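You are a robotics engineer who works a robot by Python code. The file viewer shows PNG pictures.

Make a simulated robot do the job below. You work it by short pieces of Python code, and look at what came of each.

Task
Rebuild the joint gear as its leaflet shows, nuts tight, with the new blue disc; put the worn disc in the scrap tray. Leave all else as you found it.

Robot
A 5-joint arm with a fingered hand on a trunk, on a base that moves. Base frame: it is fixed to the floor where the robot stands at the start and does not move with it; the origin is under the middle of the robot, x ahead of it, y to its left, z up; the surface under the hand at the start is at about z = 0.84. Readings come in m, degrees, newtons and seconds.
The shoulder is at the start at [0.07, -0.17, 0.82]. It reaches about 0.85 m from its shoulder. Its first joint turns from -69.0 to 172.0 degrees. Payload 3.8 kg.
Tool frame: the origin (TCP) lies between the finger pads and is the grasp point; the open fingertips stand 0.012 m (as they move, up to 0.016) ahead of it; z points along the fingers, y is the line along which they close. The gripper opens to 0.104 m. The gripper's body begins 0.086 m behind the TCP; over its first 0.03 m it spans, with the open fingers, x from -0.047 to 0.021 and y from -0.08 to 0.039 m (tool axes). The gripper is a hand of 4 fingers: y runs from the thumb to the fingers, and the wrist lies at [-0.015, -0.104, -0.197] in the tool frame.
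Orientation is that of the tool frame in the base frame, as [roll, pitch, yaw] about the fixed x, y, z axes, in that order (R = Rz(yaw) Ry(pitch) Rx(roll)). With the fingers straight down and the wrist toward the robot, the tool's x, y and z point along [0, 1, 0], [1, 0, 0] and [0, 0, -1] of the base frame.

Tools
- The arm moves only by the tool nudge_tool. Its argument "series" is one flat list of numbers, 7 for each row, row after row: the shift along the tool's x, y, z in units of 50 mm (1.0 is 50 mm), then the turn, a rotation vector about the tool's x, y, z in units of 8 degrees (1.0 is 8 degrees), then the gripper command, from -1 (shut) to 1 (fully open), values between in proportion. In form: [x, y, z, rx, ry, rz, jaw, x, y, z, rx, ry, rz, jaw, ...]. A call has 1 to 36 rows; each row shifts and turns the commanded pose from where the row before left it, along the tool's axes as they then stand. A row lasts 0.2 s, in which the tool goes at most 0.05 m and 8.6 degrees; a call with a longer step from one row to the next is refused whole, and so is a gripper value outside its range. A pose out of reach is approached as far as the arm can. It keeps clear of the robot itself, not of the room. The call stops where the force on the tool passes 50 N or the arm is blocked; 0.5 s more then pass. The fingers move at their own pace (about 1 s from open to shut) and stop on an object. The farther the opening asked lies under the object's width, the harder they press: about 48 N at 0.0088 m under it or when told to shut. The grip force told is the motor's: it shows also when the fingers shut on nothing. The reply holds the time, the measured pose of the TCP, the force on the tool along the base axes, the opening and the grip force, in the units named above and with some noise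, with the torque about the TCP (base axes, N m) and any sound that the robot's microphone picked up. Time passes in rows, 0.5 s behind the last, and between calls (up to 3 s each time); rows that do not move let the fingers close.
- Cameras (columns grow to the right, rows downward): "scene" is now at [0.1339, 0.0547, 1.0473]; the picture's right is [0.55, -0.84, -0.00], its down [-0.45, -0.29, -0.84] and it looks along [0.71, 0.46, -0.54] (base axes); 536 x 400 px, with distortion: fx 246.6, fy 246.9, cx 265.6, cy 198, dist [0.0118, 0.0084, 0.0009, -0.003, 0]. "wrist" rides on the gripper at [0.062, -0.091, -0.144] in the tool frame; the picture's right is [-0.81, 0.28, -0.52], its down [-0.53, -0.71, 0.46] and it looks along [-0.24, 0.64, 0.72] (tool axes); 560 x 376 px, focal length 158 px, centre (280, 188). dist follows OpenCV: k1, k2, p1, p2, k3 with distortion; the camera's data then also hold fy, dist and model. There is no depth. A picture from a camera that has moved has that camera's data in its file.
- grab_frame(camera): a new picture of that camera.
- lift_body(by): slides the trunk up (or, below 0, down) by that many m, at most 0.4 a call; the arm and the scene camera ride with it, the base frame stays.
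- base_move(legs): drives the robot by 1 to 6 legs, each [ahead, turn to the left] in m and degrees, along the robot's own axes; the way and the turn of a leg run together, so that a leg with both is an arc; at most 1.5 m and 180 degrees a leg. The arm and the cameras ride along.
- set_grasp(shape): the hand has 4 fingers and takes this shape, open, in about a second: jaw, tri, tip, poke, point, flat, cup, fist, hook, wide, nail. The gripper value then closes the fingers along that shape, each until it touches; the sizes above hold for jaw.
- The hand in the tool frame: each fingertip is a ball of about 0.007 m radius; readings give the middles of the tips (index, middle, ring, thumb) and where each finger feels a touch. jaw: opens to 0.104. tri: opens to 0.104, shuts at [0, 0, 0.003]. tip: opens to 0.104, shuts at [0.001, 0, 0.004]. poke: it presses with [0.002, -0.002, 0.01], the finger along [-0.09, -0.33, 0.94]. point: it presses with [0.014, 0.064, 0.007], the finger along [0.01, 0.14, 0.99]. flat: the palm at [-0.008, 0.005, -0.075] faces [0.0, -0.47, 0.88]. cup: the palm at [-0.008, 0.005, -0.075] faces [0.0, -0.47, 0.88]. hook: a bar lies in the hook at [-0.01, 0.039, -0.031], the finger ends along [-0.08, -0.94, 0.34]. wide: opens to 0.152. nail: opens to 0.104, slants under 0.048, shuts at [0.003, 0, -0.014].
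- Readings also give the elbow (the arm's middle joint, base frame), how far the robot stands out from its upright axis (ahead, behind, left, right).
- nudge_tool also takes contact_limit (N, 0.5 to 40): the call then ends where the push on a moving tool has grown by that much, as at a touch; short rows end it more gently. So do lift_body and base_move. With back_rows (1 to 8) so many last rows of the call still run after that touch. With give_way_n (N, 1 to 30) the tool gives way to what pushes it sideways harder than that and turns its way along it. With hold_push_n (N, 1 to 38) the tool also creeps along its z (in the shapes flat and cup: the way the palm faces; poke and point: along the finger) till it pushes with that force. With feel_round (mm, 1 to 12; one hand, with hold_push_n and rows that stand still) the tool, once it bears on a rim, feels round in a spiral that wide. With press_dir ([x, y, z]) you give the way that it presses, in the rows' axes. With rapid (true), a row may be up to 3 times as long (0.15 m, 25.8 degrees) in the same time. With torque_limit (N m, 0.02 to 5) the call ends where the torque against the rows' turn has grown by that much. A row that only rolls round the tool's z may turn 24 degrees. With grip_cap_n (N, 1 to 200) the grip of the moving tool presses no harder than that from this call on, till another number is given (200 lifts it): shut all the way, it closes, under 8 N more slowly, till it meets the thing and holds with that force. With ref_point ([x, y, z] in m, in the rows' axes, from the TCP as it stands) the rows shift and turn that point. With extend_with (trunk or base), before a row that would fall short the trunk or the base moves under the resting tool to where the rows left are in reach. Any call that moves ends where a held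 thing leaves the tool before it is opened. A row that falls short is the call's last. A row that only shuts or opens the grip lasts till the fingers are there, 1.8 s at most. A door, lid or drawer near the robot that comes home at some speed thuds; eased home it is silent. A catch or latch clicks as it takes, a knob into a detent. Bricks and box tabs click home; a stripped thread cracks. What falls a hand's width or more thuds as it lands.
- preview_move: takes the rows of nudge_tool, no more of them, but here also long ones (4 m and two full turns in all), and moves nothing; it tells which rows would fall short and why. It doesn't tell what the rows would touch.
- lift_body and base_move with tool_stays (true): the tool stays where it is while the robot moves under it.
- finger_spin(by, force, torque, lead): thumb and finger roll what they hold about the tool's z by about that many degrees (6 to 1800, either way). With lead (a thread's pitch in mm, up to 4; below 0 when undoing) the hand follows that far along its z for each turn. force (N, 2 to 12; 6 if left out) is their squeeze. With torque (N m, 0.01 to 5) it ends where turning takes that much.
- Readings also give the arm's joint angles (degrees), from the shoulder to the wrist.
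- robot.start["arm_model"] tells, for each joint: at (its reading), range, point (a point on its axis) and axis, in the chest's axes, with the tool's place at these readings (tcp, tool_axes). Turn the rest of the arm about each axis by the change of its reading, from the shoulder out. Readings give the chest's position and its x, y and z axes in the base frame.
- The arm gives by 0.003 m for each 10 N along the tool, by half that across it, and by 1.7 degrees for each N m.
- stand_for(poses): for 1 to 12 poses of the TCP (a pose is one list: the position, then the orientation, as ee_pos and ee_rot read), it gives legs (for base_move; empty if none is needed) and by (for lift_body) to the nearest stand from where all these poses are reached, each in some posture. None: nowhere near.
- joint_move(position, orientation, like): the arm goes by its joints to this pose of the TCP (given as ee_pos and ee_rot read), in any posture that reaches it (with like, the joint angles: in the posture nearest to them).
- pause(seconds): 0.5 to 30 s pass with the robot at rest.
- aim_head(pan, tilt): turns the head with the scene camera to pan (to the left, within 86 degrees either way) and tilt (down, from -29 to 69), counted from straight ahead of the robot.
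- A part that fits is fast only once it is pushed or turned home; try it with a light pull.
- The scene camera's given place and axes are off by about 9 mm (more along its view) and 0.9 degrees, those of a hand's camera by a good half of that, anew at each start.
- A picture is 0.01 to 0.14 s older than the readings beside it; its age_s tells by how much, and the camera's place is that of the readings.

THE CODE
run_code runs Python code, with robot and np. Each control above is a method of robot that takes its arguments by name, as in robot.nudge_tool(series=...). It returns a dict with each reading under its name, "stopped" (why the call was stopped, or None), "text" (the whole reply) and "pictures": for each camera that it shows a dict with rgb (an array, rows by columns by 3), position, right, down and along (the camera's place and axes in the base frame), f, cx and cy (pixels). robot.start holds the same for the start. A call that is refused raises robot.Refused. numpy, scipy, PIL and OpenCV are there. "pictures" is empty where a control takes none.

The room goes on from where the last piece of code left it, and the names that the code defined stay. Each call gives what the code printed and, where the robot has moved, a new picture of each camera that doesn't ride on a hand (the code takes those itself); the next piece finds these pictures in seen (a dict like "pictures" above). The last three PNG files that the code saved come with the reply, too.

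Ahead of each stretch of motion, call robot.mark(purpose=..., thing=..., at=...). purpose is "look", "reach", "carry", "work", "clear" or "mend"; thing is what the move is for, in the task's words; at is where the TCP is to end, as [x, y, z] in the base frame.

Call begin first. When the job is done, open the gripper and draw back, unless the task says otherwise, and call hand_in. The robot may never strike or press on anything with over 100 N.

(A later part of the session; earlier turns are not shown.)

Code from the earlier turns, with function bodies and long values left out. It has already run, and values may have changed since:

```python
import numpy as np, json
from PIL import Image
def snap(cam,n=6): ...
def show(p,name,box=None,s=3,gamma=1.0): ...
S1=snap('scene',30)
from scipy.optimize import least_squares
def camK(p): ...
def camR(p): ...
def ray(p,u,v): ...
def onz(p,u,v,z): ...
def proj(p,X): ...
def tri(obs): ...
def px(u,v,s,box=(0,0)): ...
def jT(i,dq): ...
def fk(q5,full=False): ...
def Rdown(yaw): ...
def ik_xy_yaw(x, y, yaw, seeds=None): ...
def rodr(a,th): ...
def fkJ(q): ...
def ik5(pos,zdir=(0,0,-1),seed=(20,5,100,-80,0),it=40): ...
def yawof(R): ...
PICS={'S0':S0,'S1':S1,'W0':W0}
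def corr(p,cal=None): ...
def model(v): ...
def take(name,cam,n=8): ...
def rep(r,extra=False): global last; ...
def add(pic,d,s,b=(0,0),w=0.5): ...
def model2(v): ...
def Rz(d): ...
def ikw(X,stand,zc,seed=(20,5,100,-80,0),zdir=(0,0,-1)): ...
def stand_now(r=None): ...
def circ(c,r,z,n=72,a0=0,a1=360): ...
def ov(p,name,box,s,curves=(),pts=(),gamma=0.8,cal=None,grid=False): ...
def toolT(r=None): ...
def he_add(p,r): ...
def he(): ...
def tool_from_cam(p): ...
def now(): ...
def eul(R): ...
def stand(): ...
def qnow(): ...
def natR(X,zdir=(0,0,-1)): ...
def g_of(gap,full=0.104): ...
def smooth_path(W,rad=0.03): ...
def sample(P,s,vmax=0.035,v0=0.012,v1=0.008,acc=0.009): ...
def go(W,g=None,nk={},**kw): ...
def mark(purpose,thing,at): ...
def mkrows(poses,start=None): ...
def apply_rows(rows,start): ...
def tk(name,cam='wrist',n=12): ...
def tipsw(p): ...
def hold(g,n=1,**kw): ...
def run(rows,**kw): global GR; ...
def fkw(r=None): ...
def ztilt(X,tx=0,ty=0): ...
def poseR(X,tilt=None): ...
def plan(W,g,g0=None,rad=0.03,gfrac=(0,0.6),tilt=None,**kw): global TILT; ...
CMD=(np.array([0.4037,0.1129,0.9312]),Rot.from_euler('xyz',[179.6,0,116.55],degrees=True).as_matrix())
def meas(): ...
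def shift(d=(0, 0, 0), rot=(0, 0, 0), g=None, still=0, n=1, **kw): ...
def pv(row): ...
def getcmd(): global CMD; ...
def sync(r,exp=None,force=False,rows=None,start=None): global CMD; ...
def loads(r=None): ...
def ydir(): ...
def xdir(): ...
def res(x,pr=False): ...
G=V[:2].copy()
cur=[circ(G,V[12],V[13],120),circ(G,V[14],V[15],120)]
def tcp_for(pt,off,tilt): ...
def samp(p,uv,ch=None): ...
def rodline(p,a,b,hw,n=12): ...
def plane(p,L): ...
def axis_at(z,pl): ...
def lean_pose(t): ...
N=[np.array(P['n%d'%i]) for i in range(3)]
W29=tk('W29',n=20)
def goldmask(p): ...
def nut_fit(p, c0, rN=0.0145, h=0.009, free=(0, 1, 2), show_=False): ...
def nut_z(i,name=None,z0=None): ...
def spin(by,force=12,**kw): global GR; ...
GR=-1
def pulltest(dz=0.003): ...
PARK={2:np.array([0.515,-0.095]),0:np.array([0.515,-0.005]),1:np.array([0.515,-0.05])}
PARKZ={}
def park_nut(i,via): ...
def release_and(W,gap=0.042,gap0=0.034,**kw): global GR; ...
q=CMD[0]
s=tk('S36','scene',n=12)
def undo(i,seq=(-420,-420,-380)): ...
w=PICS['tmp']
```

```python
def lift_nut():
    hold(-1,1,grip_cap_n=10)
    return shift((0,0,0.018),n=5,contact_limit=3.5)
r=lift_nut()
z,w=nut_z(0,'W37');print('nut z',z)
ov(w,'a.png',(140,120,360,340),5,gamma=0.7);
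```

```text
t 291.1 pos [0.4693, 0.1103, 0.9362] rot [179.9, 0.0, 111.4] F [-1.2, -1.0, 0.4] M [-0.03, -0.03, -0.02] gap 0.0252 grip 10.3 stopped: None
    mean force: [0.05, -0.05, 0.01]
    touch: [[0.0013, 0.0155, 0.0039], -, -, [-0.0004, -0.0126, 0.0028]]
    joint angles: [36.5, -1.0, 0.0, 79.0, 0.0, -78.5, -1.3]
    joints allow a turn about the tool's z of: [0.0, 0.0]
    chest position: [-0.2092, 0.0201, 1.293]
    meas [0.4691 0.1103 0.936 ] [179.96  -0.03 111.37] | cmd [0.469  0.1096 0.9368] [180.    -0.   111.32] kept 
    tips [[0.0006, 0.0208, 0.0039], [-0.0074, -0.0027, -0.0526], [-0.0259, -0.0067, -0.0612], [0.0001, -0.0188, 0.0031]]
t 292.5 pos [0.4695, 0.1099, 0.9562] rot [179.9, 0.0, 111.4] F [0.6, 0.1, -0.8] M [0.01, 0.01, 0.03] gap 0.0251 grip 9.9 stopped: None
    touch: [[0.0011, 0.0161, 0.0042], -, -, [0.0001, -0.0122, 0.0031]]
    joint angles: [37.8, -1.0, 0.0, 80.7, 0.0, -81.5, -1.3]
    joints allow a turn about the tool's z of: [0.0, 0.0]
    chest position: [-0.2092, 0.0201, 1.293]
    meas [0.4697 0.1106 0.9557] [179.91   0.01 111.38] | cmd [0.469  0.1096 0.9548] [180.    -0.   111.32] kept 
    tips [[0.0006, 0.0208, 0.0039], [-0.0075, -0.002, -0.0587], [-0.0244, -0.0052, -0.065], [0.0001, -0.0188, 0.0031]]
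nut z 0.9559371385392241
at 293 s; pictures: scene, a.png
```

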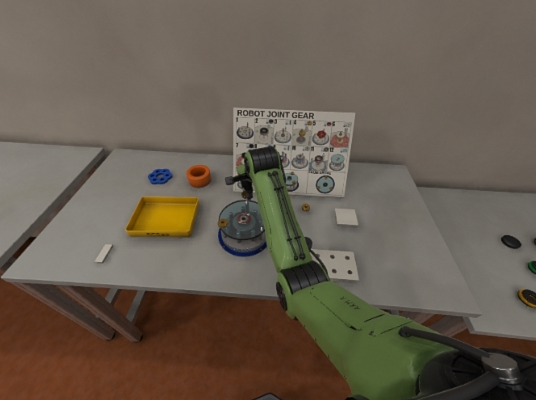

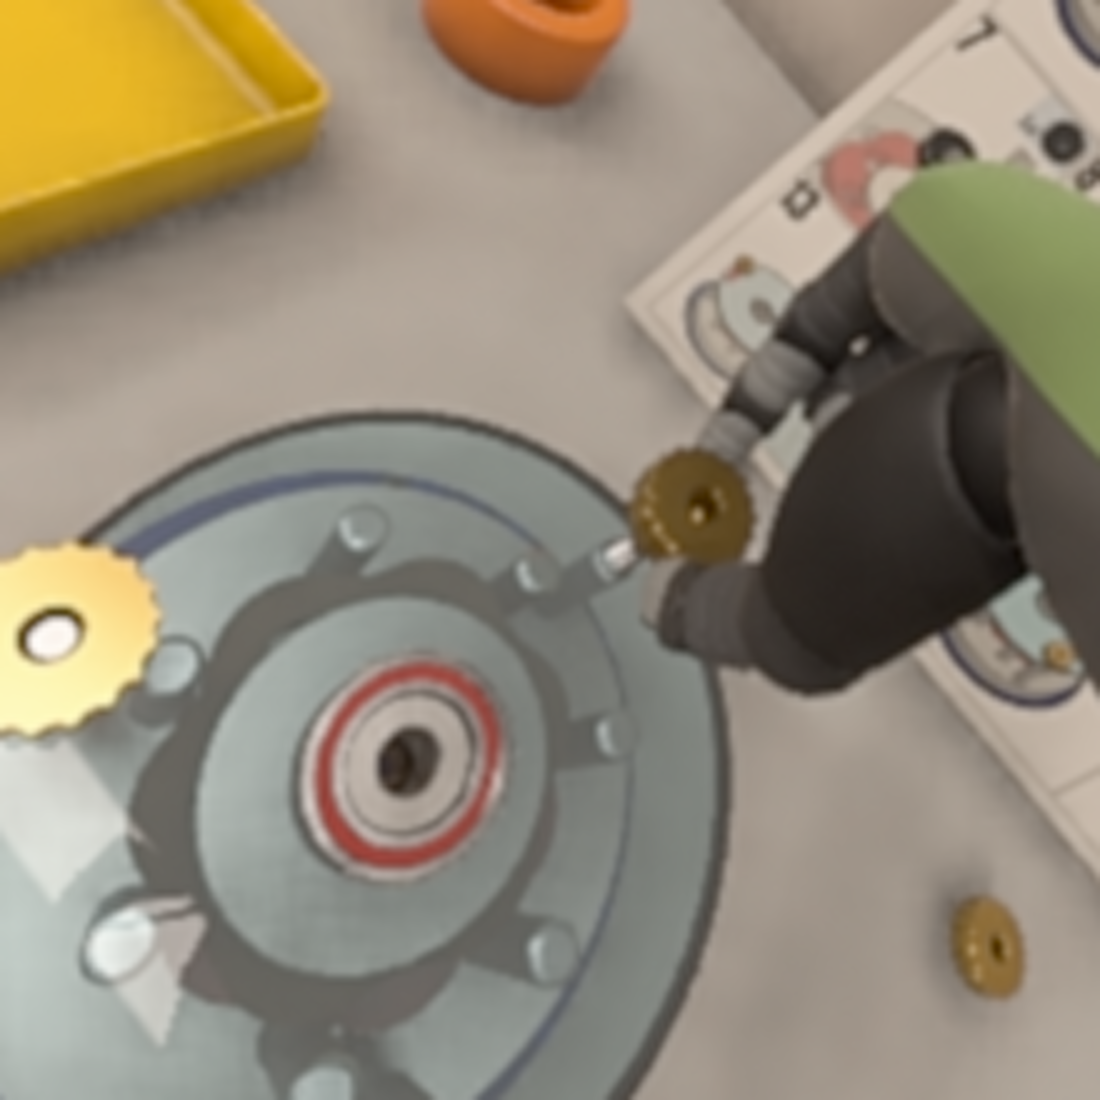

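```python
PARK[0]=np.array([0.515,-0.05]);PARK[1]=np.array([0.515,-0.005])
park_nut(0,[[0.50,0.0,0.955]])
mark('reach','third nut',[N[1][0],N[1][1],0.9325])
q=CMD[0]
release_and([[q[0],q[1],0.90],[0.48,0.02,0.965],[N[1][0],N[1][1],0.968],[N[1][0],N[1][1],0.9505]],rad=0.03,vmax=0.036)
w=tk('W38',n=12);ov(w,'a.png',(180,140,380,340),5,cur+[circ(n,0.014,n[2],30) for n in N[1:2]],N+tipsw(w),gamma=0.7);
```

```text
t 294.7 pos [0.5131, -0.049, 0.8631] rot [179.9, -0.2, 86.2] F [-0.2, -0.1, -1.0] M [-0.02, 0.0, -0.03] gap 0.0251 grip 10.3 stopped: None
    touch: [[0.0009, 0.0158, 0.0043], -, -, [0.0004, -0.0126, 0.0034]]
    joint angles: [32.6, 13.8, 0.0, 68.5, 0.0, -66.4, 19.7]
    joints allow a turn about the tool's z of: [0.0, 0.0]
    chest position: [-0.2091, 0.02, 1.293]
    meas [ 0.5138 -0.0492  0.8632] [179.9   -0.19  86.23] | cmd [ 0.515 -0.05   0.864] [180.    -0.    86.32] kept 
    tips [[0.0006, 0.0208, 0.0039], [-0.0075, -0.002, -0.0587], [-0.0244, -0.0052, -0.065], [0.0001, -0.0188, 0.0031]]
t 296.4 pos [0.5149, -0.0501, 0.8534] rot [179.9, 0.0, 86.7] F [0.2, 0.0, 0.1] M [0.05, -0.01, 0.02] gap 0.0255 grip 9.9 stopped: stopped in row 5: the force on the tool changed by as much as was asked; the commanded pose now lies on the row's line, as far along as the tool got
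    touch: [[0.0014, 0.0159, 0.0046], -, -, [0.0004, -0.0132, 0.0028]]
    joint angles: [32.5, 13.7, 0.0, 66.4, 0.0, -64.0, 19.3]
    joints allow a turn about the tool's z of: [0.0, 0.0]
    chest position: [-0.2094, 0.02, 1.293]
    stopped in row 5: the force on the tool changed by as much as was asked; the commanded pose now lies on the row's line, as far along as the tool got
    meas [ 0.515  -0.0501  0.8523] [179.79  -0.03  86.72] | cmd [ 0.5148 -0.05    0.853 ] [180.     0.    86.67] read 
    tips [[0.0006, 0.0208, 0.0039], [-0.0075, -0.002, -0.0587], [-0.0254, -0.0039, -0.0661], [0.0001, -0.0188, 0.0031]]
t 300.2 pos [0.3697, 0.1714, 0.9496] rot [-179.8, 0.0, 128.8] F [-0.2, 0.4, -0.3] M [0.0, 0.02, 0.01] gap 0.0417 grip 0.1 stopped: None
    joint angles: [28.0, -11.5, 0.0, 96.0, 0.0, -88.9, -16.9]
    joints allow a turn about the tool's z of: [0.0, 0.0]
    chest position: [-0.2095, 0.0202, 1.293]
    meas [0.3703 0.1713 0.9497] [-179.82   -0.07  128.84] | cmd [0.3713 0.1714 0.9505] [180.     0.   128.91] kept 
    tips [[0.0007, 0.0289, 0.0035], [-0.0078, -0.0033, -0.0469], [-0.0246, -0.0065, -0.0552], [0.0003, -0.029, 0.0029]]
at 300 s; pictures: scene, a.png
```

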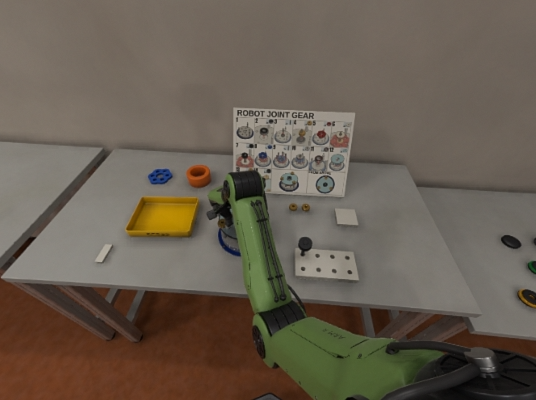

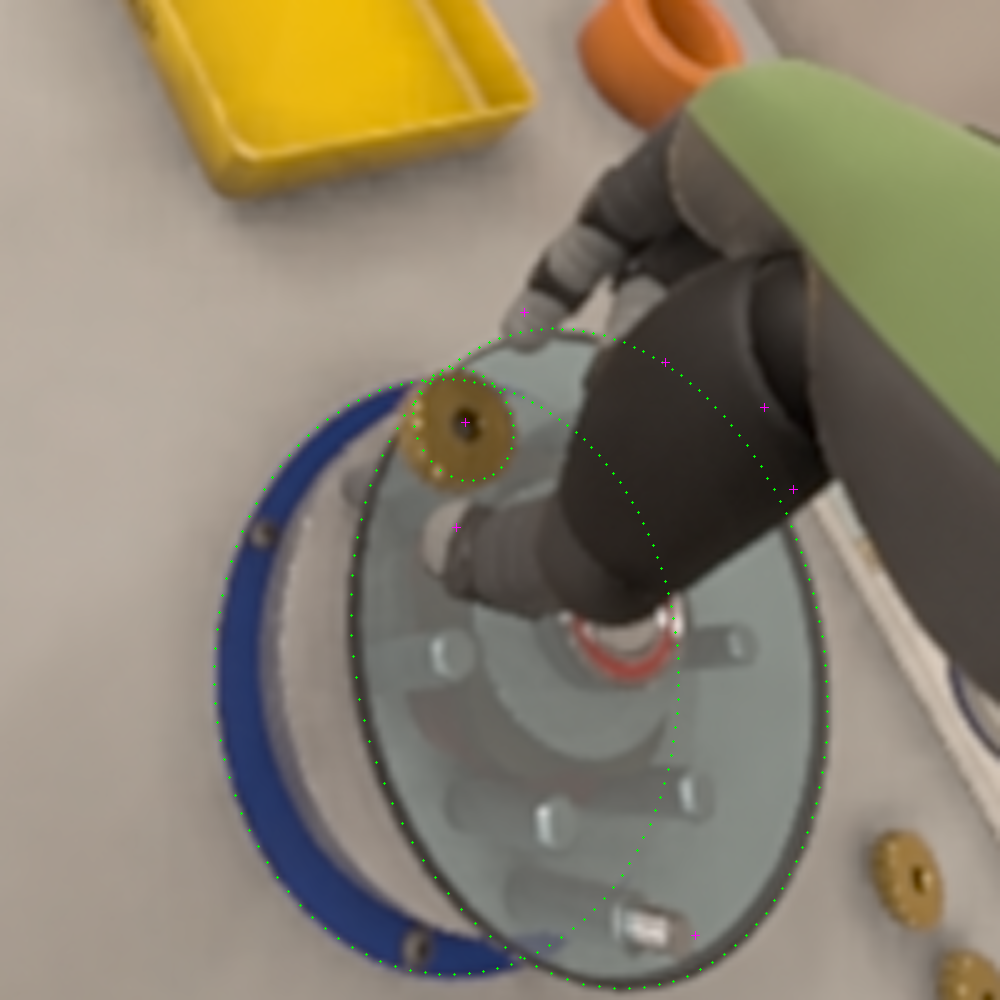

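```python
go([[N[1][0]+0.0004,N[1][1],0.9332]],vmax=0.01)
mark('work','third nut',[N[1][0],N[1][1],0.955])
undo(1)
r=lift_nut()
z,w=nut_z(1,'W39');print('nut z',z)
ov(w,'a.png',(180,140,380,340),5,gamma=0.7);
```

```text
t 301.0 pos [0.3719, 0.1704, 0.9319] rot [-179.7, 0.1, 128.7] F [-0.6, 0.4, 0.3] M [0.01, 0.02, -0.06] gap 0.0417 grip 0.0 stopped: None
    joint angles: [26.7, -11.3, 0.0, 94.3, 0.0, -86.0, -17.0]
    joints allow a turn about the tool's z of: [0.0, 0.0]
    chest position: [-0.2093, 0.0201, 1.293]
    meas [0.372  0.1711 0.9318] [-179.71    0.03  128.66] | cmd [0.3717 0.1714 0.9332] [180.     0.   128.49] kept 
    tips [[0.0007, 0.0289, 0.0035], [-0.0078, -0.0033, -0.0469], [-0.0246, -0.0065, -0.0552], [0.0003, -0.029, 0.0029]]
t 327.9 pos [0.3724, 0.1708, 0.9316] rot [-179.7, 0.0, 128.6] F [1.2, 0.1, -0.4] M [-0.01, 0.05, 0.02] gap 0.036 grip 0.0 stopped: None
    mean force: [0.6, 0.64, -0.02]
    joint angles: [26.7, -11.3, 0.0, 94.2, 0.0, -85.8, -17.0]
    chest position: [-0.2093, 0.0202, 1.293]
    fingers rolled: -421.0
    strokes: 12
  nut z 0.9321 -> 0.9342
t 328.4 pos [0.3713, 0.1714, 0.9344] rot [-179.8, 0.0, 128.6] F [0.8, 0.0, 0.9] M [0.0, 0.02, 0.0] gap 0.0371 grip 0.0 stopped: None
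    joint angles: [26.9, -11.3, 0.0, 94.4, 0.0, -86.1, -17.0]
    joints allow a turn about the tool's z of: [0.0, 0.0]
    chest position: [-0.2093, 0.0202, 1.293]
    meas [0.3718 0.1717 0.9338] [-179.85   -0.02  128.63] | cmd [0.3717 0.1714 0.935 ] [180.     0.   128.49] kept 
    tips [[0.0005, 0.0251, 0.0038], [-0.01, -0.0041, -0.0472], [-0.0253, -0.0068, -0.056], [-0.0004, -0.0257, 0.0036]]
t 354.8 pos [0.3711, 0.1715, 0.9342] rot [-179.7, 0.0, 128.6] F [0.3, -0.4, 0.0] M [0.0, 0.02, 0.0] gap 0.0356 grip 0.1 stopped: None
    mean force: [1.03, 0.4, -0.06]
    joint angles: [26.9, -11.3, 0.0, 94.4, 0.0, -86.1, -17.0]
    chest position: [-0.2093, 0.0201, 1.293]
    fingers rolled: -423.0
    strokes: 12
  nut z 0.9315 -> 0.9334
t 355.3 pos [0.3714, 0.1716, 0.9366] rot [-179.8, 0.0, 128.6] F [-0.1, -0.5, 0.0] M [0.01, -0.01, 0.04] gap 0.0361 grip 0.1 stopped: None
    joint angles: [27.0, -11.3, 0.0, 94.6, 0.0, -86.4, -16.9]
    joints allow a turn about the tool's z of: [0.0, 0.0]
    chest position: [-0.2094, 0.0201, 1.293]
    meas [0.3717 0.1719 0.9361] [-179.86   -0.01  128.6 ] | cmd [0.3717 0.1714 0.9368] [180.     0.   128.49] kept 
    tips [[-0.0001, 0.0249, 0.0033], [-0.0088, -0.0042, -0.047], [-0.0246, -0.0069, -0.0556], [-0.0003, -0.0261, 0.0034]]
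t 378.1 pos [0.3717, 0.172, 0.9365] rot [180.0, -0.1, 128.7] F [-0.5, 0.0, -0.3] M [0.0, -0.06, -0.03] gap 0.0364 grip 0.1 stopped: None
    mean force: [0.15, -0.16, 0.09]
    joint angles: [27.0, -11.4, 0.0, 94.6, 0.0, -86.2, -16.9]
    chest position: [-0.2093, 0.0201, 1.293]
    fingers rolled: -383.0
    strokes: 10
  nut z 0.9347 -> 0.9355
t 379.4 pos [0.3716, 0.1716, 0.9365] rot [180.0, -0.1, 128.7] F [-0.1, -2.1, -0.6] M [0.02, -0.02, 0.01] gap 0.0224 grip 10.0 stopped: None
    mean force: [0.06, -0.38, 0.02]
    touch: [[0.0014, 0.0148, 0.0034], -, -, [0.001, -0.0135, 0.0032]]
    joint angles: [27.0, -11.4, 0.0, 94.6, 0.0, -86.3, -16.9]
    joints allow a turn about the tool's z of: [0.0, 0.0]
    chest position: [-0.2093, 0.0199, 1.293]
    meas [0.3719 0.1722 0.9362] [179.99  -0.08 128.61] | cmd [0.3717 0.1714 0.9368] [180.     0.   128.49] kept 
    tips [[-0.0004, 0.0193, 0.0039], [-0.0081, -0.0047, -0.0522], [-0.0258, -0.0076, -0.0599], [-0.0006, -0.0194, 0.0028]]
t 380.8 pos [0.3728, 0.1713, 0.9536] rot [180.0, -0.1, 128.7] F [0.0, -0.5, -0.2] M [0.0, 0.01, 0.01] gap 0.0238 grip 4.3 stopped: None
    touch: [[0.0016, 0.0148, 0.0041], -, -, [0.0022, -0.0126, 0.0022]]
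    joint angles: [28.4, -11.4, 0.0, 96.1, 0.0, -89.2, -16.6]
    joints allow a turn about the tool's z of: [0.0, 0.0]
    chest position: [-0.2093, 0.0202, 1.293]
    meas [0.3726 0.1713 0.9537] [179.96  -0.11 128.65] | cmd [0.3717 0.1714 0.9548] [180.     0.   128.49] kept 
    tips [[-0.0004, 0.0193, 0.0039], [-0.0077, -0.0029, -0.0577], [-0.0256, -0.0045, -0.0639], [-0.0006, -0.0194, 0.0028]]
nut z 0.9524766537455539
at 381 s; pictures: scene, a.png
```

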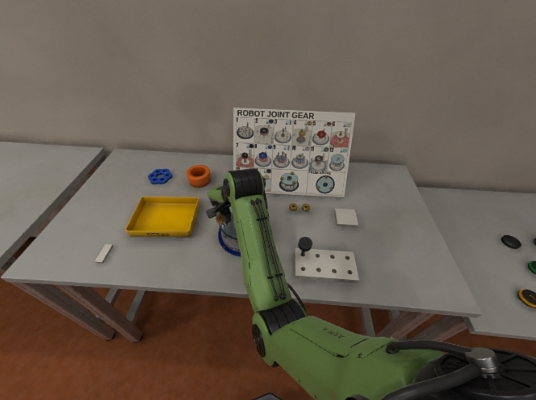

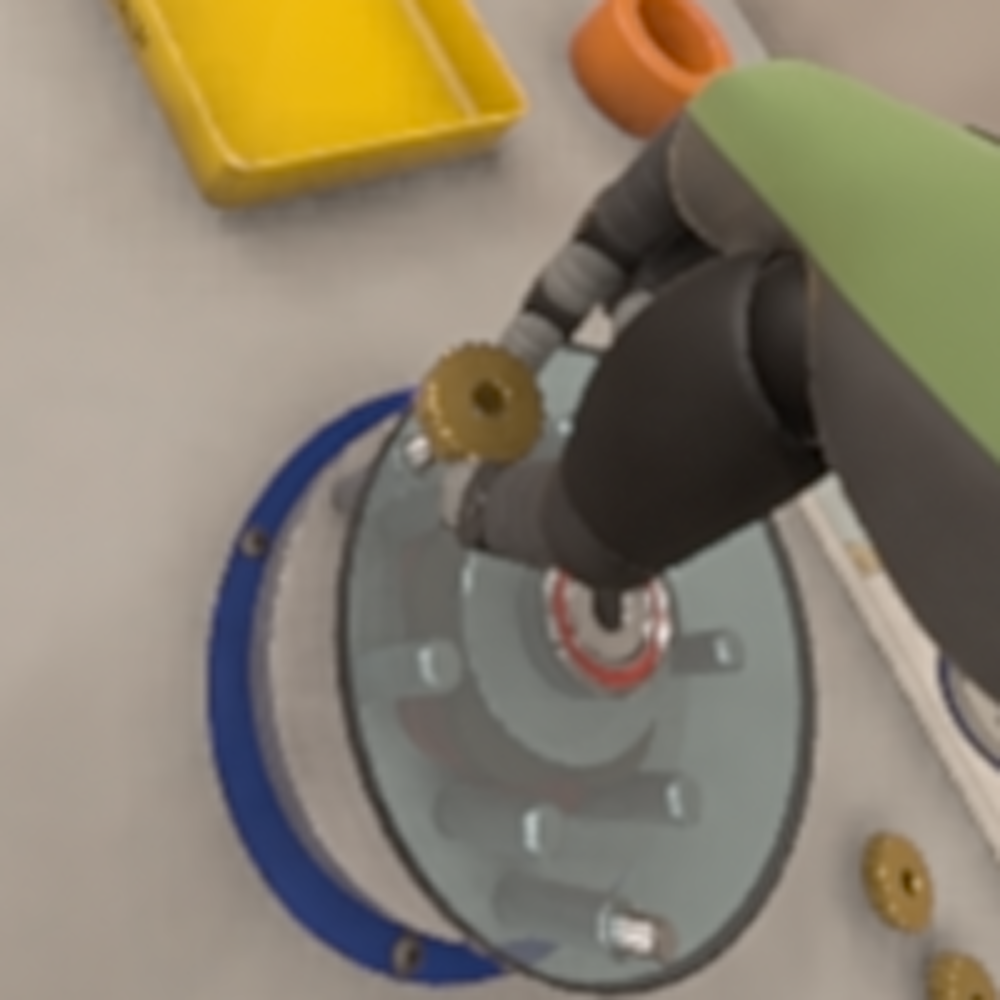

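```python
park_nut(1,[[0.42,0.11,0.962],[0.495,0.02,0.958]])
print(last['grasp_force'],last['finger_gap'])
w=tk('W40',n=12);ov(w,'b.png',(215,165,315,265),9,gamma=0.7)
```

```text
t 383.4 pos [0.5151, -0.0048, 0.8645] rot [179.8, 0.0, 93.1] F [-0.3, 0.2, -1.6] M [-0.02, -0.05, 0.01] gap 0.0225 grip 4.7 stopped: None
    touch: [[0.0016, 0.0154, 0.004], -, -, [0.0007, -0.0118, 0.0021]]
    joint angles: [34.9, 9.9, 0.0, 65.7, 0.0, -64.7, 13.6]
    joints allow a turn about the tool's z of: [0.0, 0.0]
    chest position: [-0.2091, 0.0201, 1.293]
    meas [ 0.5153 -0.0048  0.8639] [179.9   -0.06  93.06] | cmd [ 0.515 -0.005  0.864] [180.    -0.    93.11] kept 
    tips [[-0.0004, 0.0193, 0.0039], [-0.0079, -0.0017, -0.0569], [-0.0247, -0.0048, -0.064], [0.0003, -0.0181, 0.0033]]
t 385.1 pos [0.5167, -0.0045, 0.8521] rot [179.9, -0.1, 93.3] F [-0.6, 0.6, 0.3] M [0.02, 0.03, 0.02] gap 0.0235 grip 5.1 stopped: stopped in row 5: the force on the tool changed by as much as was asked; the commanded pose now lies on the row's line, as far along as the tool got
    touch: [[0.0016, 0.0146, 0.0042], -, -, [0.002, -0.0132, 0.0028]]
    joint angles: [34.8, 9.8, 0.0, 63.6, 0.0, -62.4, 13.6]
    joints allow a turn about the tool's z of: [0.0, 0.0]
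    chest position: [-0.2093, 0.02, 1.293]
    stopped in row 5: the force on the tool changed by as much as was asked; the commanded pose now lies on the row's line, as far along as the tool got
    meas [ 0.5161 -0.0046  0.8523] [179.88  -0.17  93.26] | cmd [ 0.5152 -0.005   0.853 ] [180.    -0.01  93.38] read 
    tips [[-0.0004, 0.0193, 0.0039], [-0.0079, -0.0017, -0.0569], [-0.0246, -0.0051, -0.064], [0.0003, -0.0181, 0.0033]]
5.1 0.0235
at 385 s; pictures: scene, b.png
```

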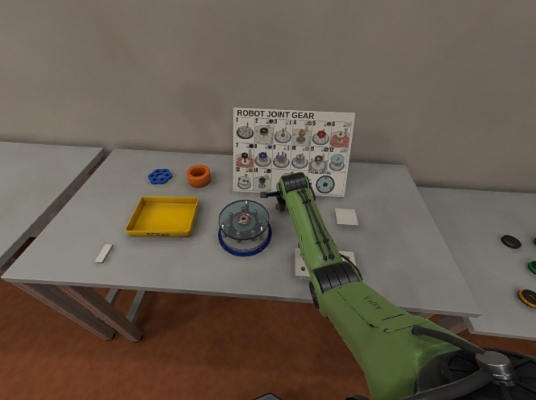

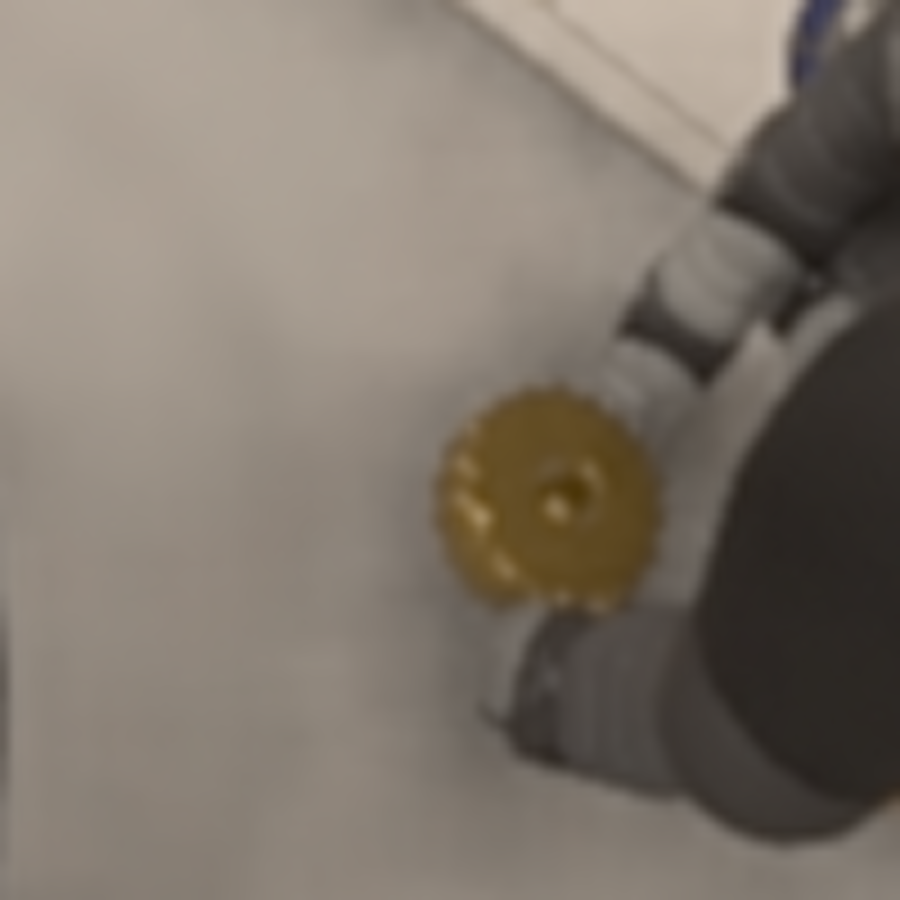

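```python
R_=natR([G[0],G[1],0.93]);Xc=np.r_[G,0.96]-R_[:,0]*0.022
mark('reach','cover',[Xc[0],Xc[1],0.905])
q=CMD[0]
release_and([[q[0],q[1],0.90],[0.48,0.03,0.965],Xc],gap=0.1,rad=0.03,vmax=0.036,gfrac=(0.4,1))
rep(robot.set_grasp(shape='wide'));GR=1.0
rep(robot.pause(seconds=0.5));print(last['fingertips'])
W41=tk('W41',n=20);S41=tk('S41','scene',n=30)
ov(W41,'a.png',(130,110,390,370),5,cur,tipsw(W41),gamma=0.6)
ov(S41,'b.png',(205,165,295,275),11,cur[:1],tipsw(W41),gamma=0.6);
```

```text
t 388.4 pos [0.4117, 0.0918, 0.9595] rot [180.0, 0.0, 112.2] F [-0.6, 0.4, 0.1] M [-0.01, -0.02, -0.03] gap 0.0961 grip 0.1 stopped: None
    joint angles: [28.9, -1.5, 0.0, 97.8, 0.0, -89.6, -2.2]
    joints allow a turn about the tool's z of: [0.0, 0.0]
    chest position: [-0.2094, 0.0201, 1.293]
    meas [0.4116 0.0926 0.9589] [179.97  -0.03 112.19] | cmd [0.4118 0.0924 0.96  ] [180.    -0.   112.17] kept 
    tips [[-0.0001, 0.0563, 0.003], [-0.0069, -0.0047, -0.0469], [-0.0257, -0.0071, -0.0551], [-0.0001, -0.0574, 0.0018]]
t 389.5 pos [0.4118, 0.0923, 0.9594] rot [180.0, -0.1, 112.1] F [0.8, -0.2, 0.7] M [-0.01, 0.04, 0.01] gap 0.1494 grip 0.1 stopped: None
    joint angles: [28.9, -1.5, 0.0, 97.7, 0.0, -89.6, -2.1]
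    chest position: [-0.2093, 0.0201, 1.293]
t 390.0 pos [0.4118, 0.0922, 0.9595] rot [180.0, -0.1, 112.1] F [0.8, 0.0, 1.0] M [0.0, 0.01, -0.03] gap 0.1521 grip 0.1 stopped: None
    mean force: [0.37, 0.15, -0.11]
    joint angles: [28.9, -1.5, 0.0, 97.7, 0.0, -89.6, -2.1]
    chest position: [-0.2093, 0.0201, 1.293]
[[0.0064, 0.0821, -0.0138], [-0.0107, 0.083, -0.0131], [-0.0272, 0.0825, -0.0167], [0.0006, -0.0846, -0.015]]
at 390 s; pictures: scene, a.png, b.png
```

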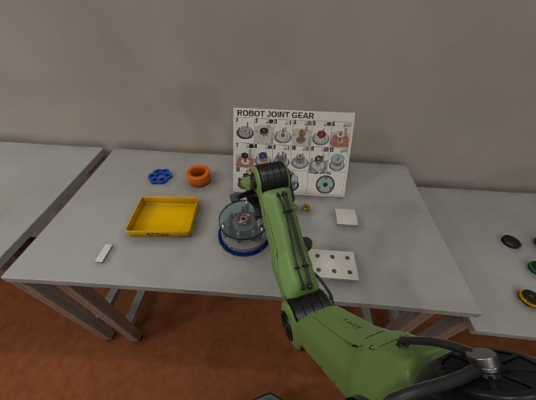

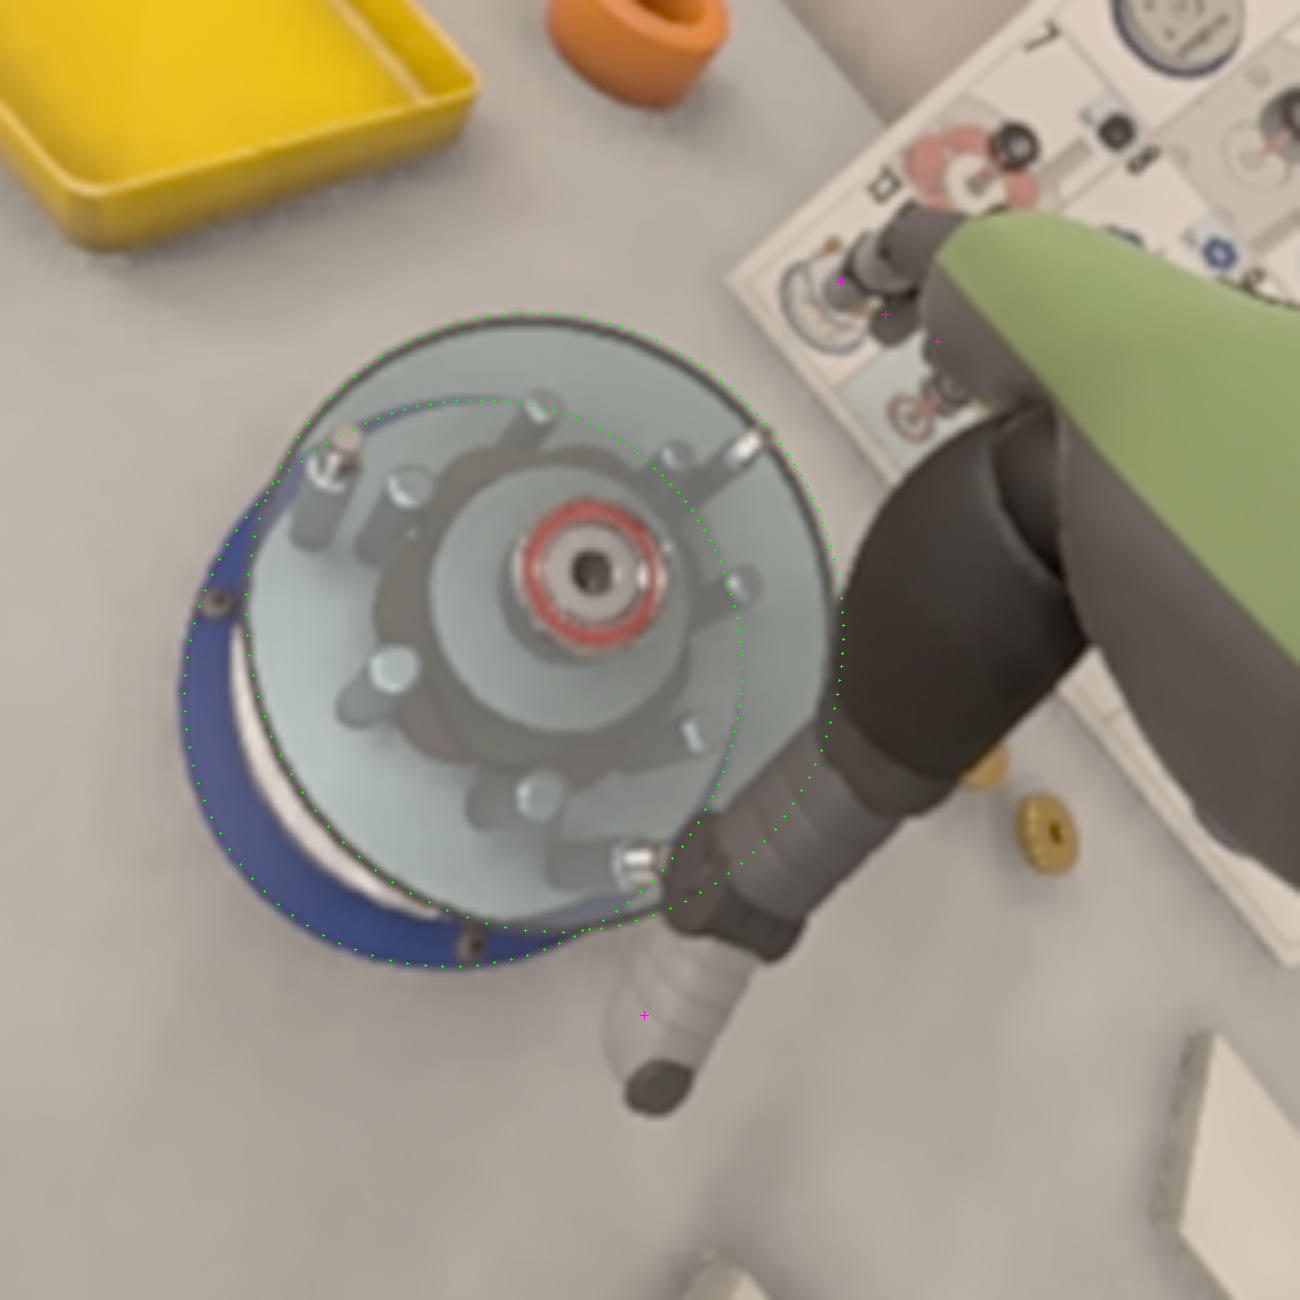

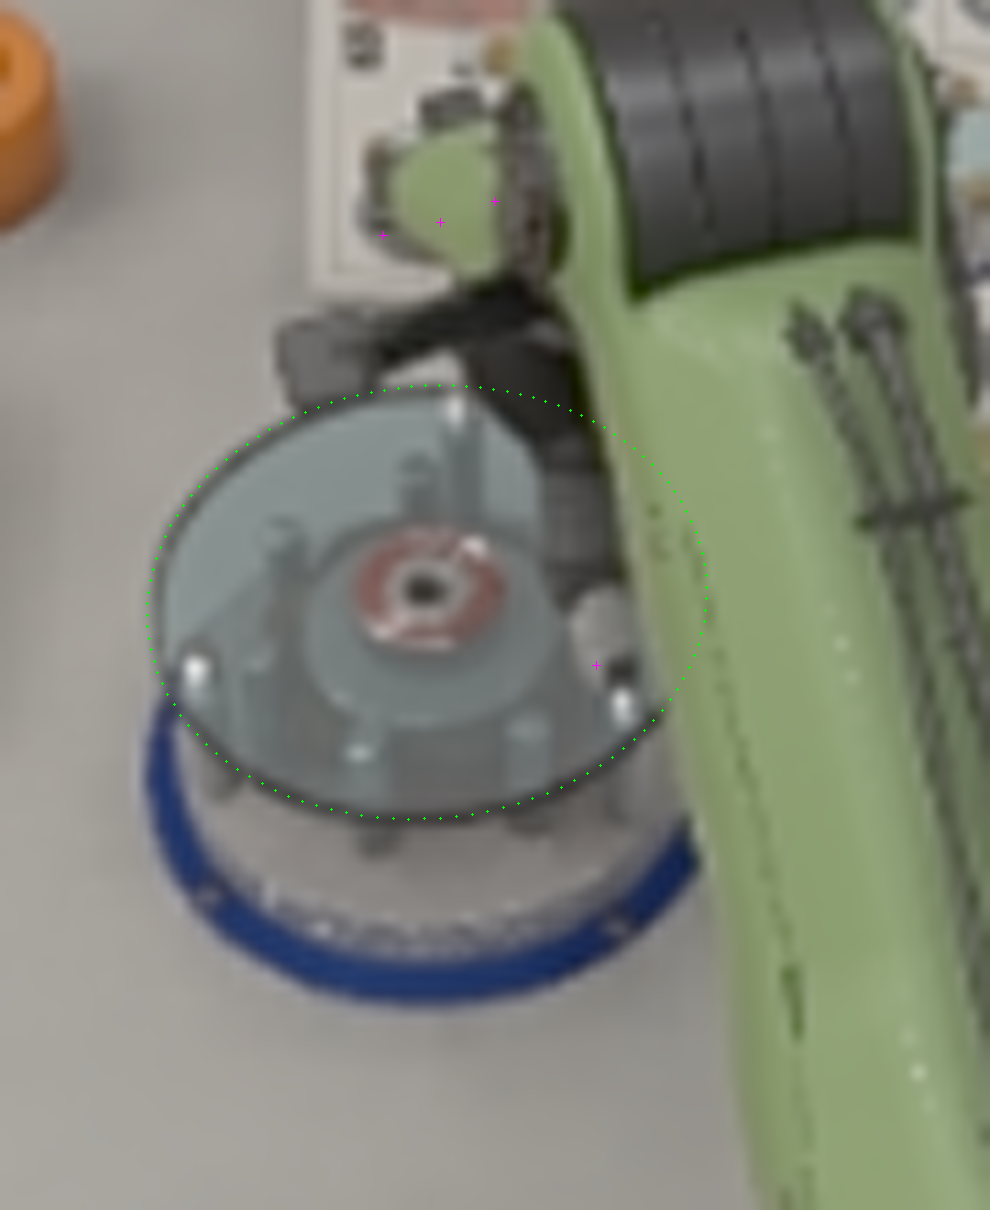

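```python
m=meas()
def intool(X,m): return m[1].T@(np.array(X)-m[0])
cw,cs=corr(W41),corr(S41)
for n,(a,b) in dict(nail=((657,1087),(622,672)),base=((712,940),(600,597))).items():
    X,e=tri([(cw,*px(*a,5,(130,110))),(cs,*px(*b,11,(205,165)))]);print(n,intool(X,m),e)
# rim: dark line -> outer edge
def edge_along(p,im,uv,n,hw=3,sign=1):
    s=np.linspace(-hw,hw,int(hw*10)+1);v=samp(p,uv+s[:,None]*n,im);g=np.gradient(v,s)*sign;k=np.argmax(g[2:-2])+2
    return uv+n*s[k],g[k]
def circle_edges(p,c,r,z,angs,im,sign,hw=2.5,gmin=0):
    cc=corr(p);out=[]
    for a in np.radians(angs):
        d=np.array([np.cos(a),np.sin(a)]);t=np.array([-d[1],d[0]])
        u=proj(cc,[[*(c+d*r),z],[*(c+d*r+t*0.001),z],[*(c+d*(r+0.001)),z]]);tt=u[1]-u[0];n=np.array([-tt[1],tt[0]]);n/=np.linalg.norm(n)
        if n@(u[2]-u[0])<0:n=-n
        e,g=edge_along(p,im,u[0],n,hw,sign)
        if g>gmin: out.append(e)
    return np.array(out)
def fitcirc(Q):
    f=least_squares(lambda x:np.linalg.norm(Q-x[:2],axis=1)-x[2],[*Q.mean(0),0.05],loss='soft_l1',f_scale=0.0004);return f.x,np.std(f.fun)
for nm,angs in (('W41',np.r_[0:108:4,130:225:4,-60:-10:4]),('W4',np.r_[10:100:4,135:215:4]),('W23',np.r_[15:100:4,135:220:4,-100:-20:4]),('W37',np.r_[12:100:4,-70:-25:4]),('W29',np.r_[15:100:4,135:215:4,-100:-20:4])):
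    p=PICS[nm];im=p['rgb'].mean(2);cc=corr(p)
    E=circle_edges(p,G,0.077,0.917,angs,im,1);Q=np.array([onz(cc,*e,0.917)[:2] for e in E]);print(nm,fitcirc(Q))
ov(W41,'a.png',(235,255,315,345),12,gamma=0.6)
ov(W41,'b.png',(280,140,340,200),15,gamma=0.5);
```

```text
nail [-0.003  -0.0916 -0.018 ] [array([ 0.7, -0. ]), array([-0.1,  0.1])]
base [-0.0028 -0.0739 -0.0249] [array([ 2.2, -0.2]), array([-0.4,  0.5])]
W41 (array([0.4007, 0.1125, 0.077 ]), np.float64(0.0006779180261916232))
W4 (array([0.4022, 0.1114, 0.0771]), np.float64(0.0005050648654299762))
W23 (array([0.4019, 0.1124, 0.0771]), np.float64(0.0013757512114936368))
W37 (array([0.4028, 0.1132, 0.077 ]), np.float64(0.0006173598360251642))
W29 (array([0.4011, 0.1117, 0.0772]), np.float64(0.0003852102194186768))
at 390 s; pictures: a.png, b.png
```

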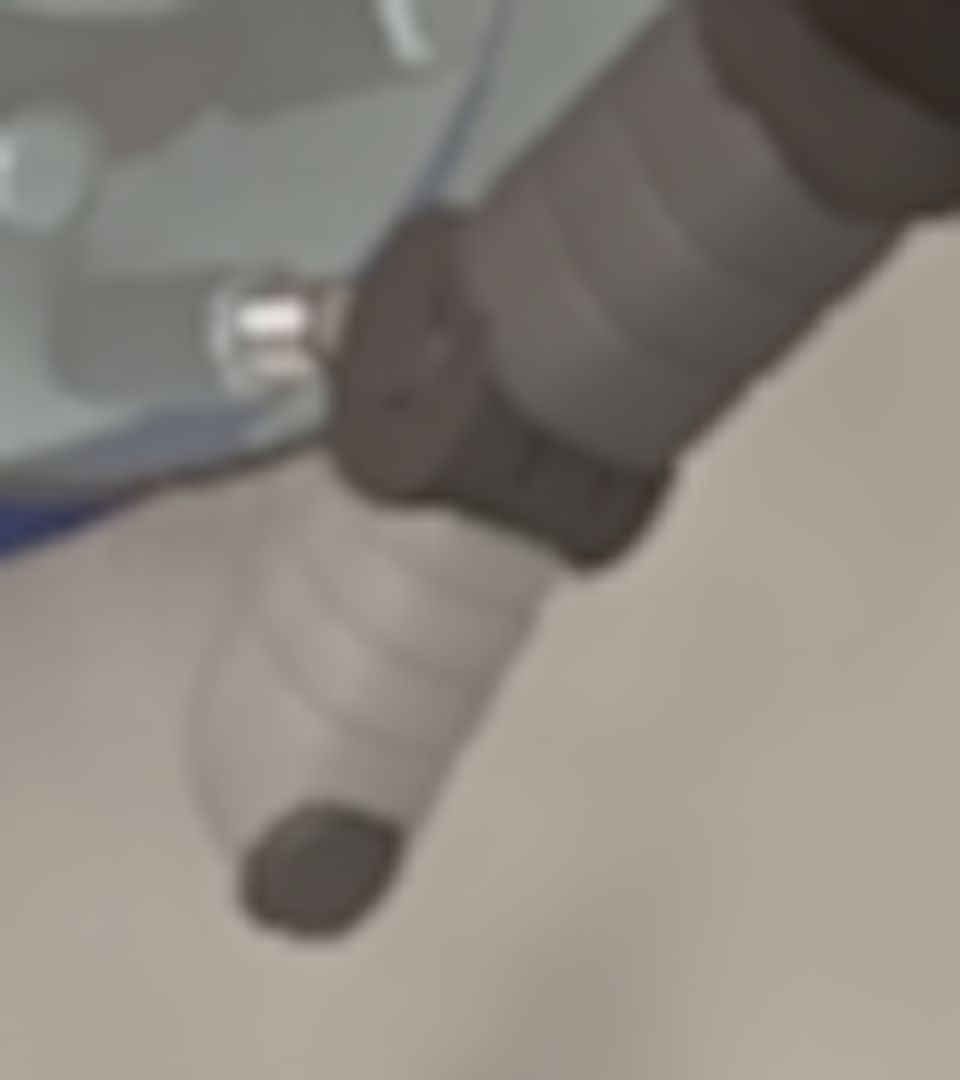

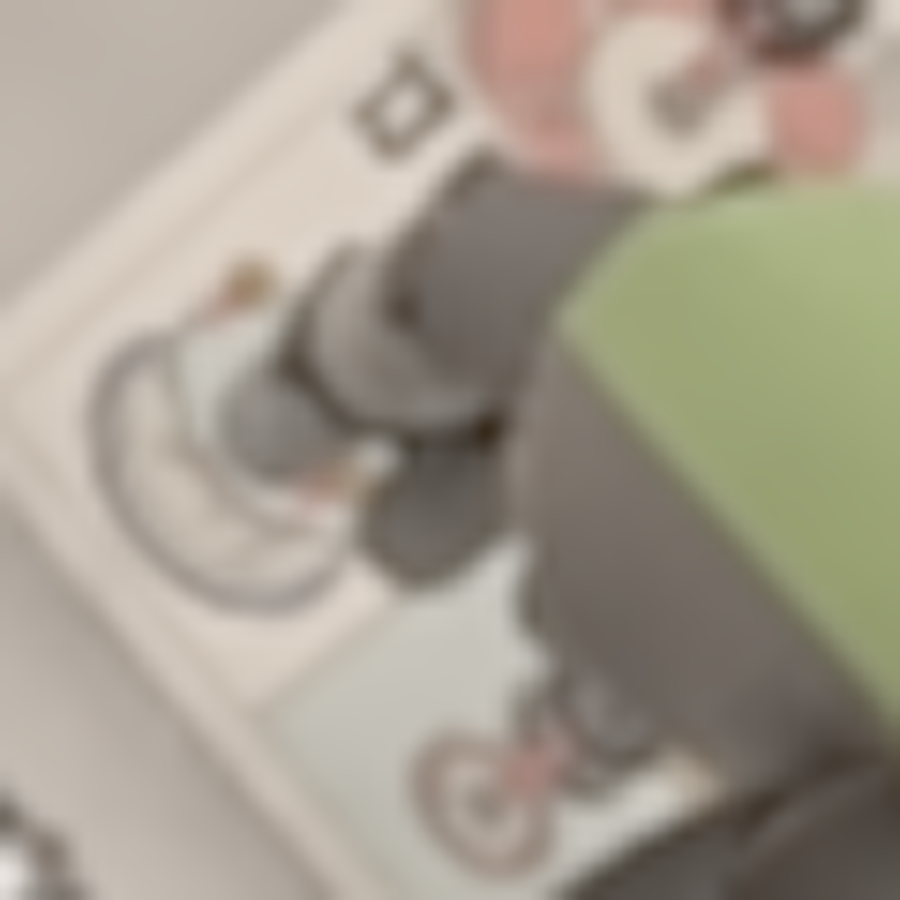

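```python
def on_toolx(p,u,v,x=0.0):
    c=corr(p);a,R=tool_from_cam(p);o=R.T@(np.array(c['position'])-a);d=R.T@ray(c,u,v);return o+d*(x-o[0])/d[0]
b=(235,255)
for n,(u,v),x in (('jointL',(405,370),0.009),('jointmid',(500,430),0),('nail',(320,870),0),('prox base',(790,100),0),('pad',(190,740),0),('padtop',(270,500),0)):
    print(n,on_toolx(W41,*px(u,v,12,b),x))
# scene camera side views of the open jaw at the start
show(S1,'a.png',box=(250,0,315,110),s=9,gamma=0.6)
a=[ov(w,None,(235,235,315,315),8,gamma=0.6) for w in (PICS['W2'],W29)]
Image.fromarray(np.hstack(a)).save('b.png')
```

```text
jointL [ 0.009  -0.0699 -0.035 ]
jointmid [ 0.     -0.07   -0.0312]
nail [ 0.     -0.0913 -0.0239]
prox base [ 0.     -0.0534 -0.0539]
pad [ 0.     -0.0878 -0.002 ]
padtop [ 0.     -0.0745 -0.0026]
at 390 s; pictures: a.png, b.png
```

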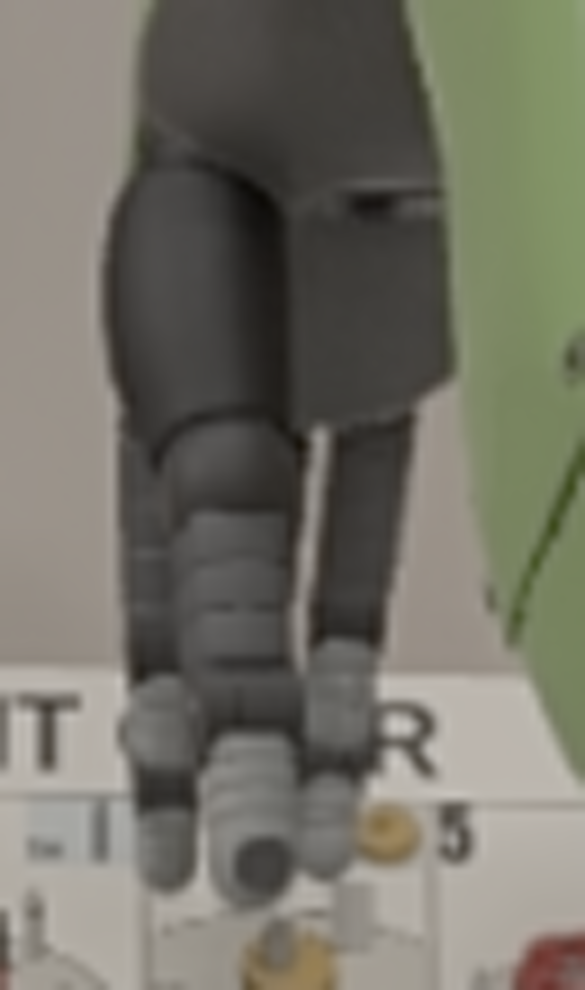

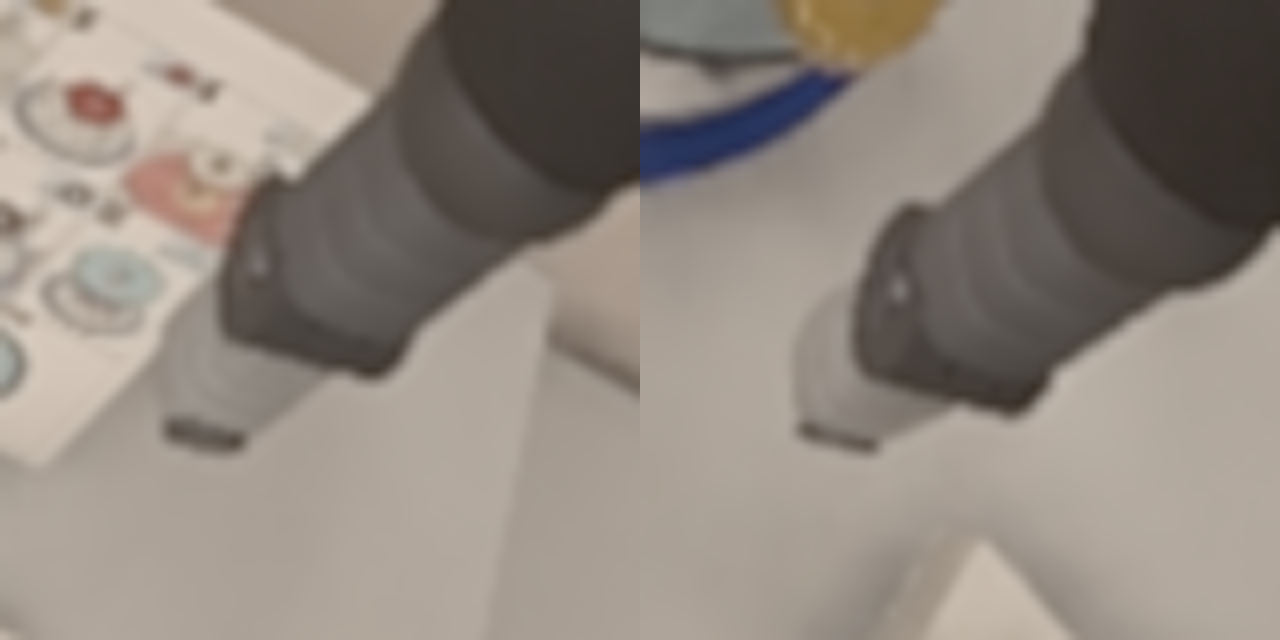

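```python
def cover_tcp(C,cx=0.026,cy=-0.0013,dz=-0.019,tilt=(4,0)):
    X=np.array([C[0],C[1],C[2]+dz])
    for i in range(4):
        R=poseR(X,list(tilt));xh=R[:,0]*[1,1,0];xh/=np.linalg.norm(xh);yh=R[:,1]*[1,1,0];yh/=np.linalg.norm(yh)
        X=np.array([C[0],C[1],C[2]+dz])-xh*cx-yh*cy
    return X
XC=cover_tcp([G[0],G[1],0.917]);print(XC,eul(poseR(XC,[4,0])))
mark('reach','cover',XC)
go([XC+[0,0,0.022]],tilt=(4,0),vmax=0.02)
W42=tk('W42',n=12)
go([XC],nk=dict(contact_limit=3),vmax=0.005,v0=0.005,v1=0.003)
W43=tk('W43',n=16)
ov(W43,'a.png',(130,110,390,370),5,cur,tipsw(W43),gamma=0.6);
```

```text
[0.4129 0.0884 0.898 ] [-176.       -0.0101  111.4251]
t 391.1 pos [0.414, 0.087, 0.9189] rot [-176.0, 0.1, 111.7] F [0.7, -0.9, 0.0] M [0.0, -0.02, -0.02] gap 0.1521 grip 0.2 stopped: None
    joint angles: [28.4, -0.9, 0.0, 91.2, 0.0, -86.7, -1.6]
    joints allow a turn about the tool's z of: [0.0, 0.0]
    chest position: [-0.2094, 0.0201, 1.293]
    meas [0.4135 0.0875 0.9192] [-175.95    0.05  111.58] | cmd [0.4129 0.0884 0.92  ] [-176.     -0.01  111.47] kept 
    tips [[0.0064, 0.0821, -0.0138], [-0.0107, 0.083, -0.0131], [-0.0267, 0.0834, -0.0173], [0.0006, -0.0846, -0.015]]
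t 392.6 pos [0.4134, 0.0872, 0.8979] rot [-175.9, 0.1, 111.7] F [-0.7, -0.1, 1.6] M [0.0, 0.12, -0.02] gap 0.1521 grip 0.1 stopped: None
    touch: [-, -, -, [0.0008, -0.0718, -0.0154]]
    joint angles: [27.1, -0.9, 0.0, 89.0, 0.0, -83.1, -1.7]
    joints allow a turn about the tool's z of: [0.0, 0.0]
    chest position: [-0.2086, 0.0202, 1.293]
    meas [0.4135 0.0877 0.8982] [-175.93    0.07  111.61] | cmd [0.4129 0.0884 0.898 ] [-176.     -0.01  111.42] kept 
    tips [[0.0064, 0.0821, -0.0138], [-0.0107, 0.083, -0.0131], [-0.0267, 0.0834, -0.0173], [0.0006, -0.0846, -0.015]]
at 393 s; pictures: scene, a.png
```

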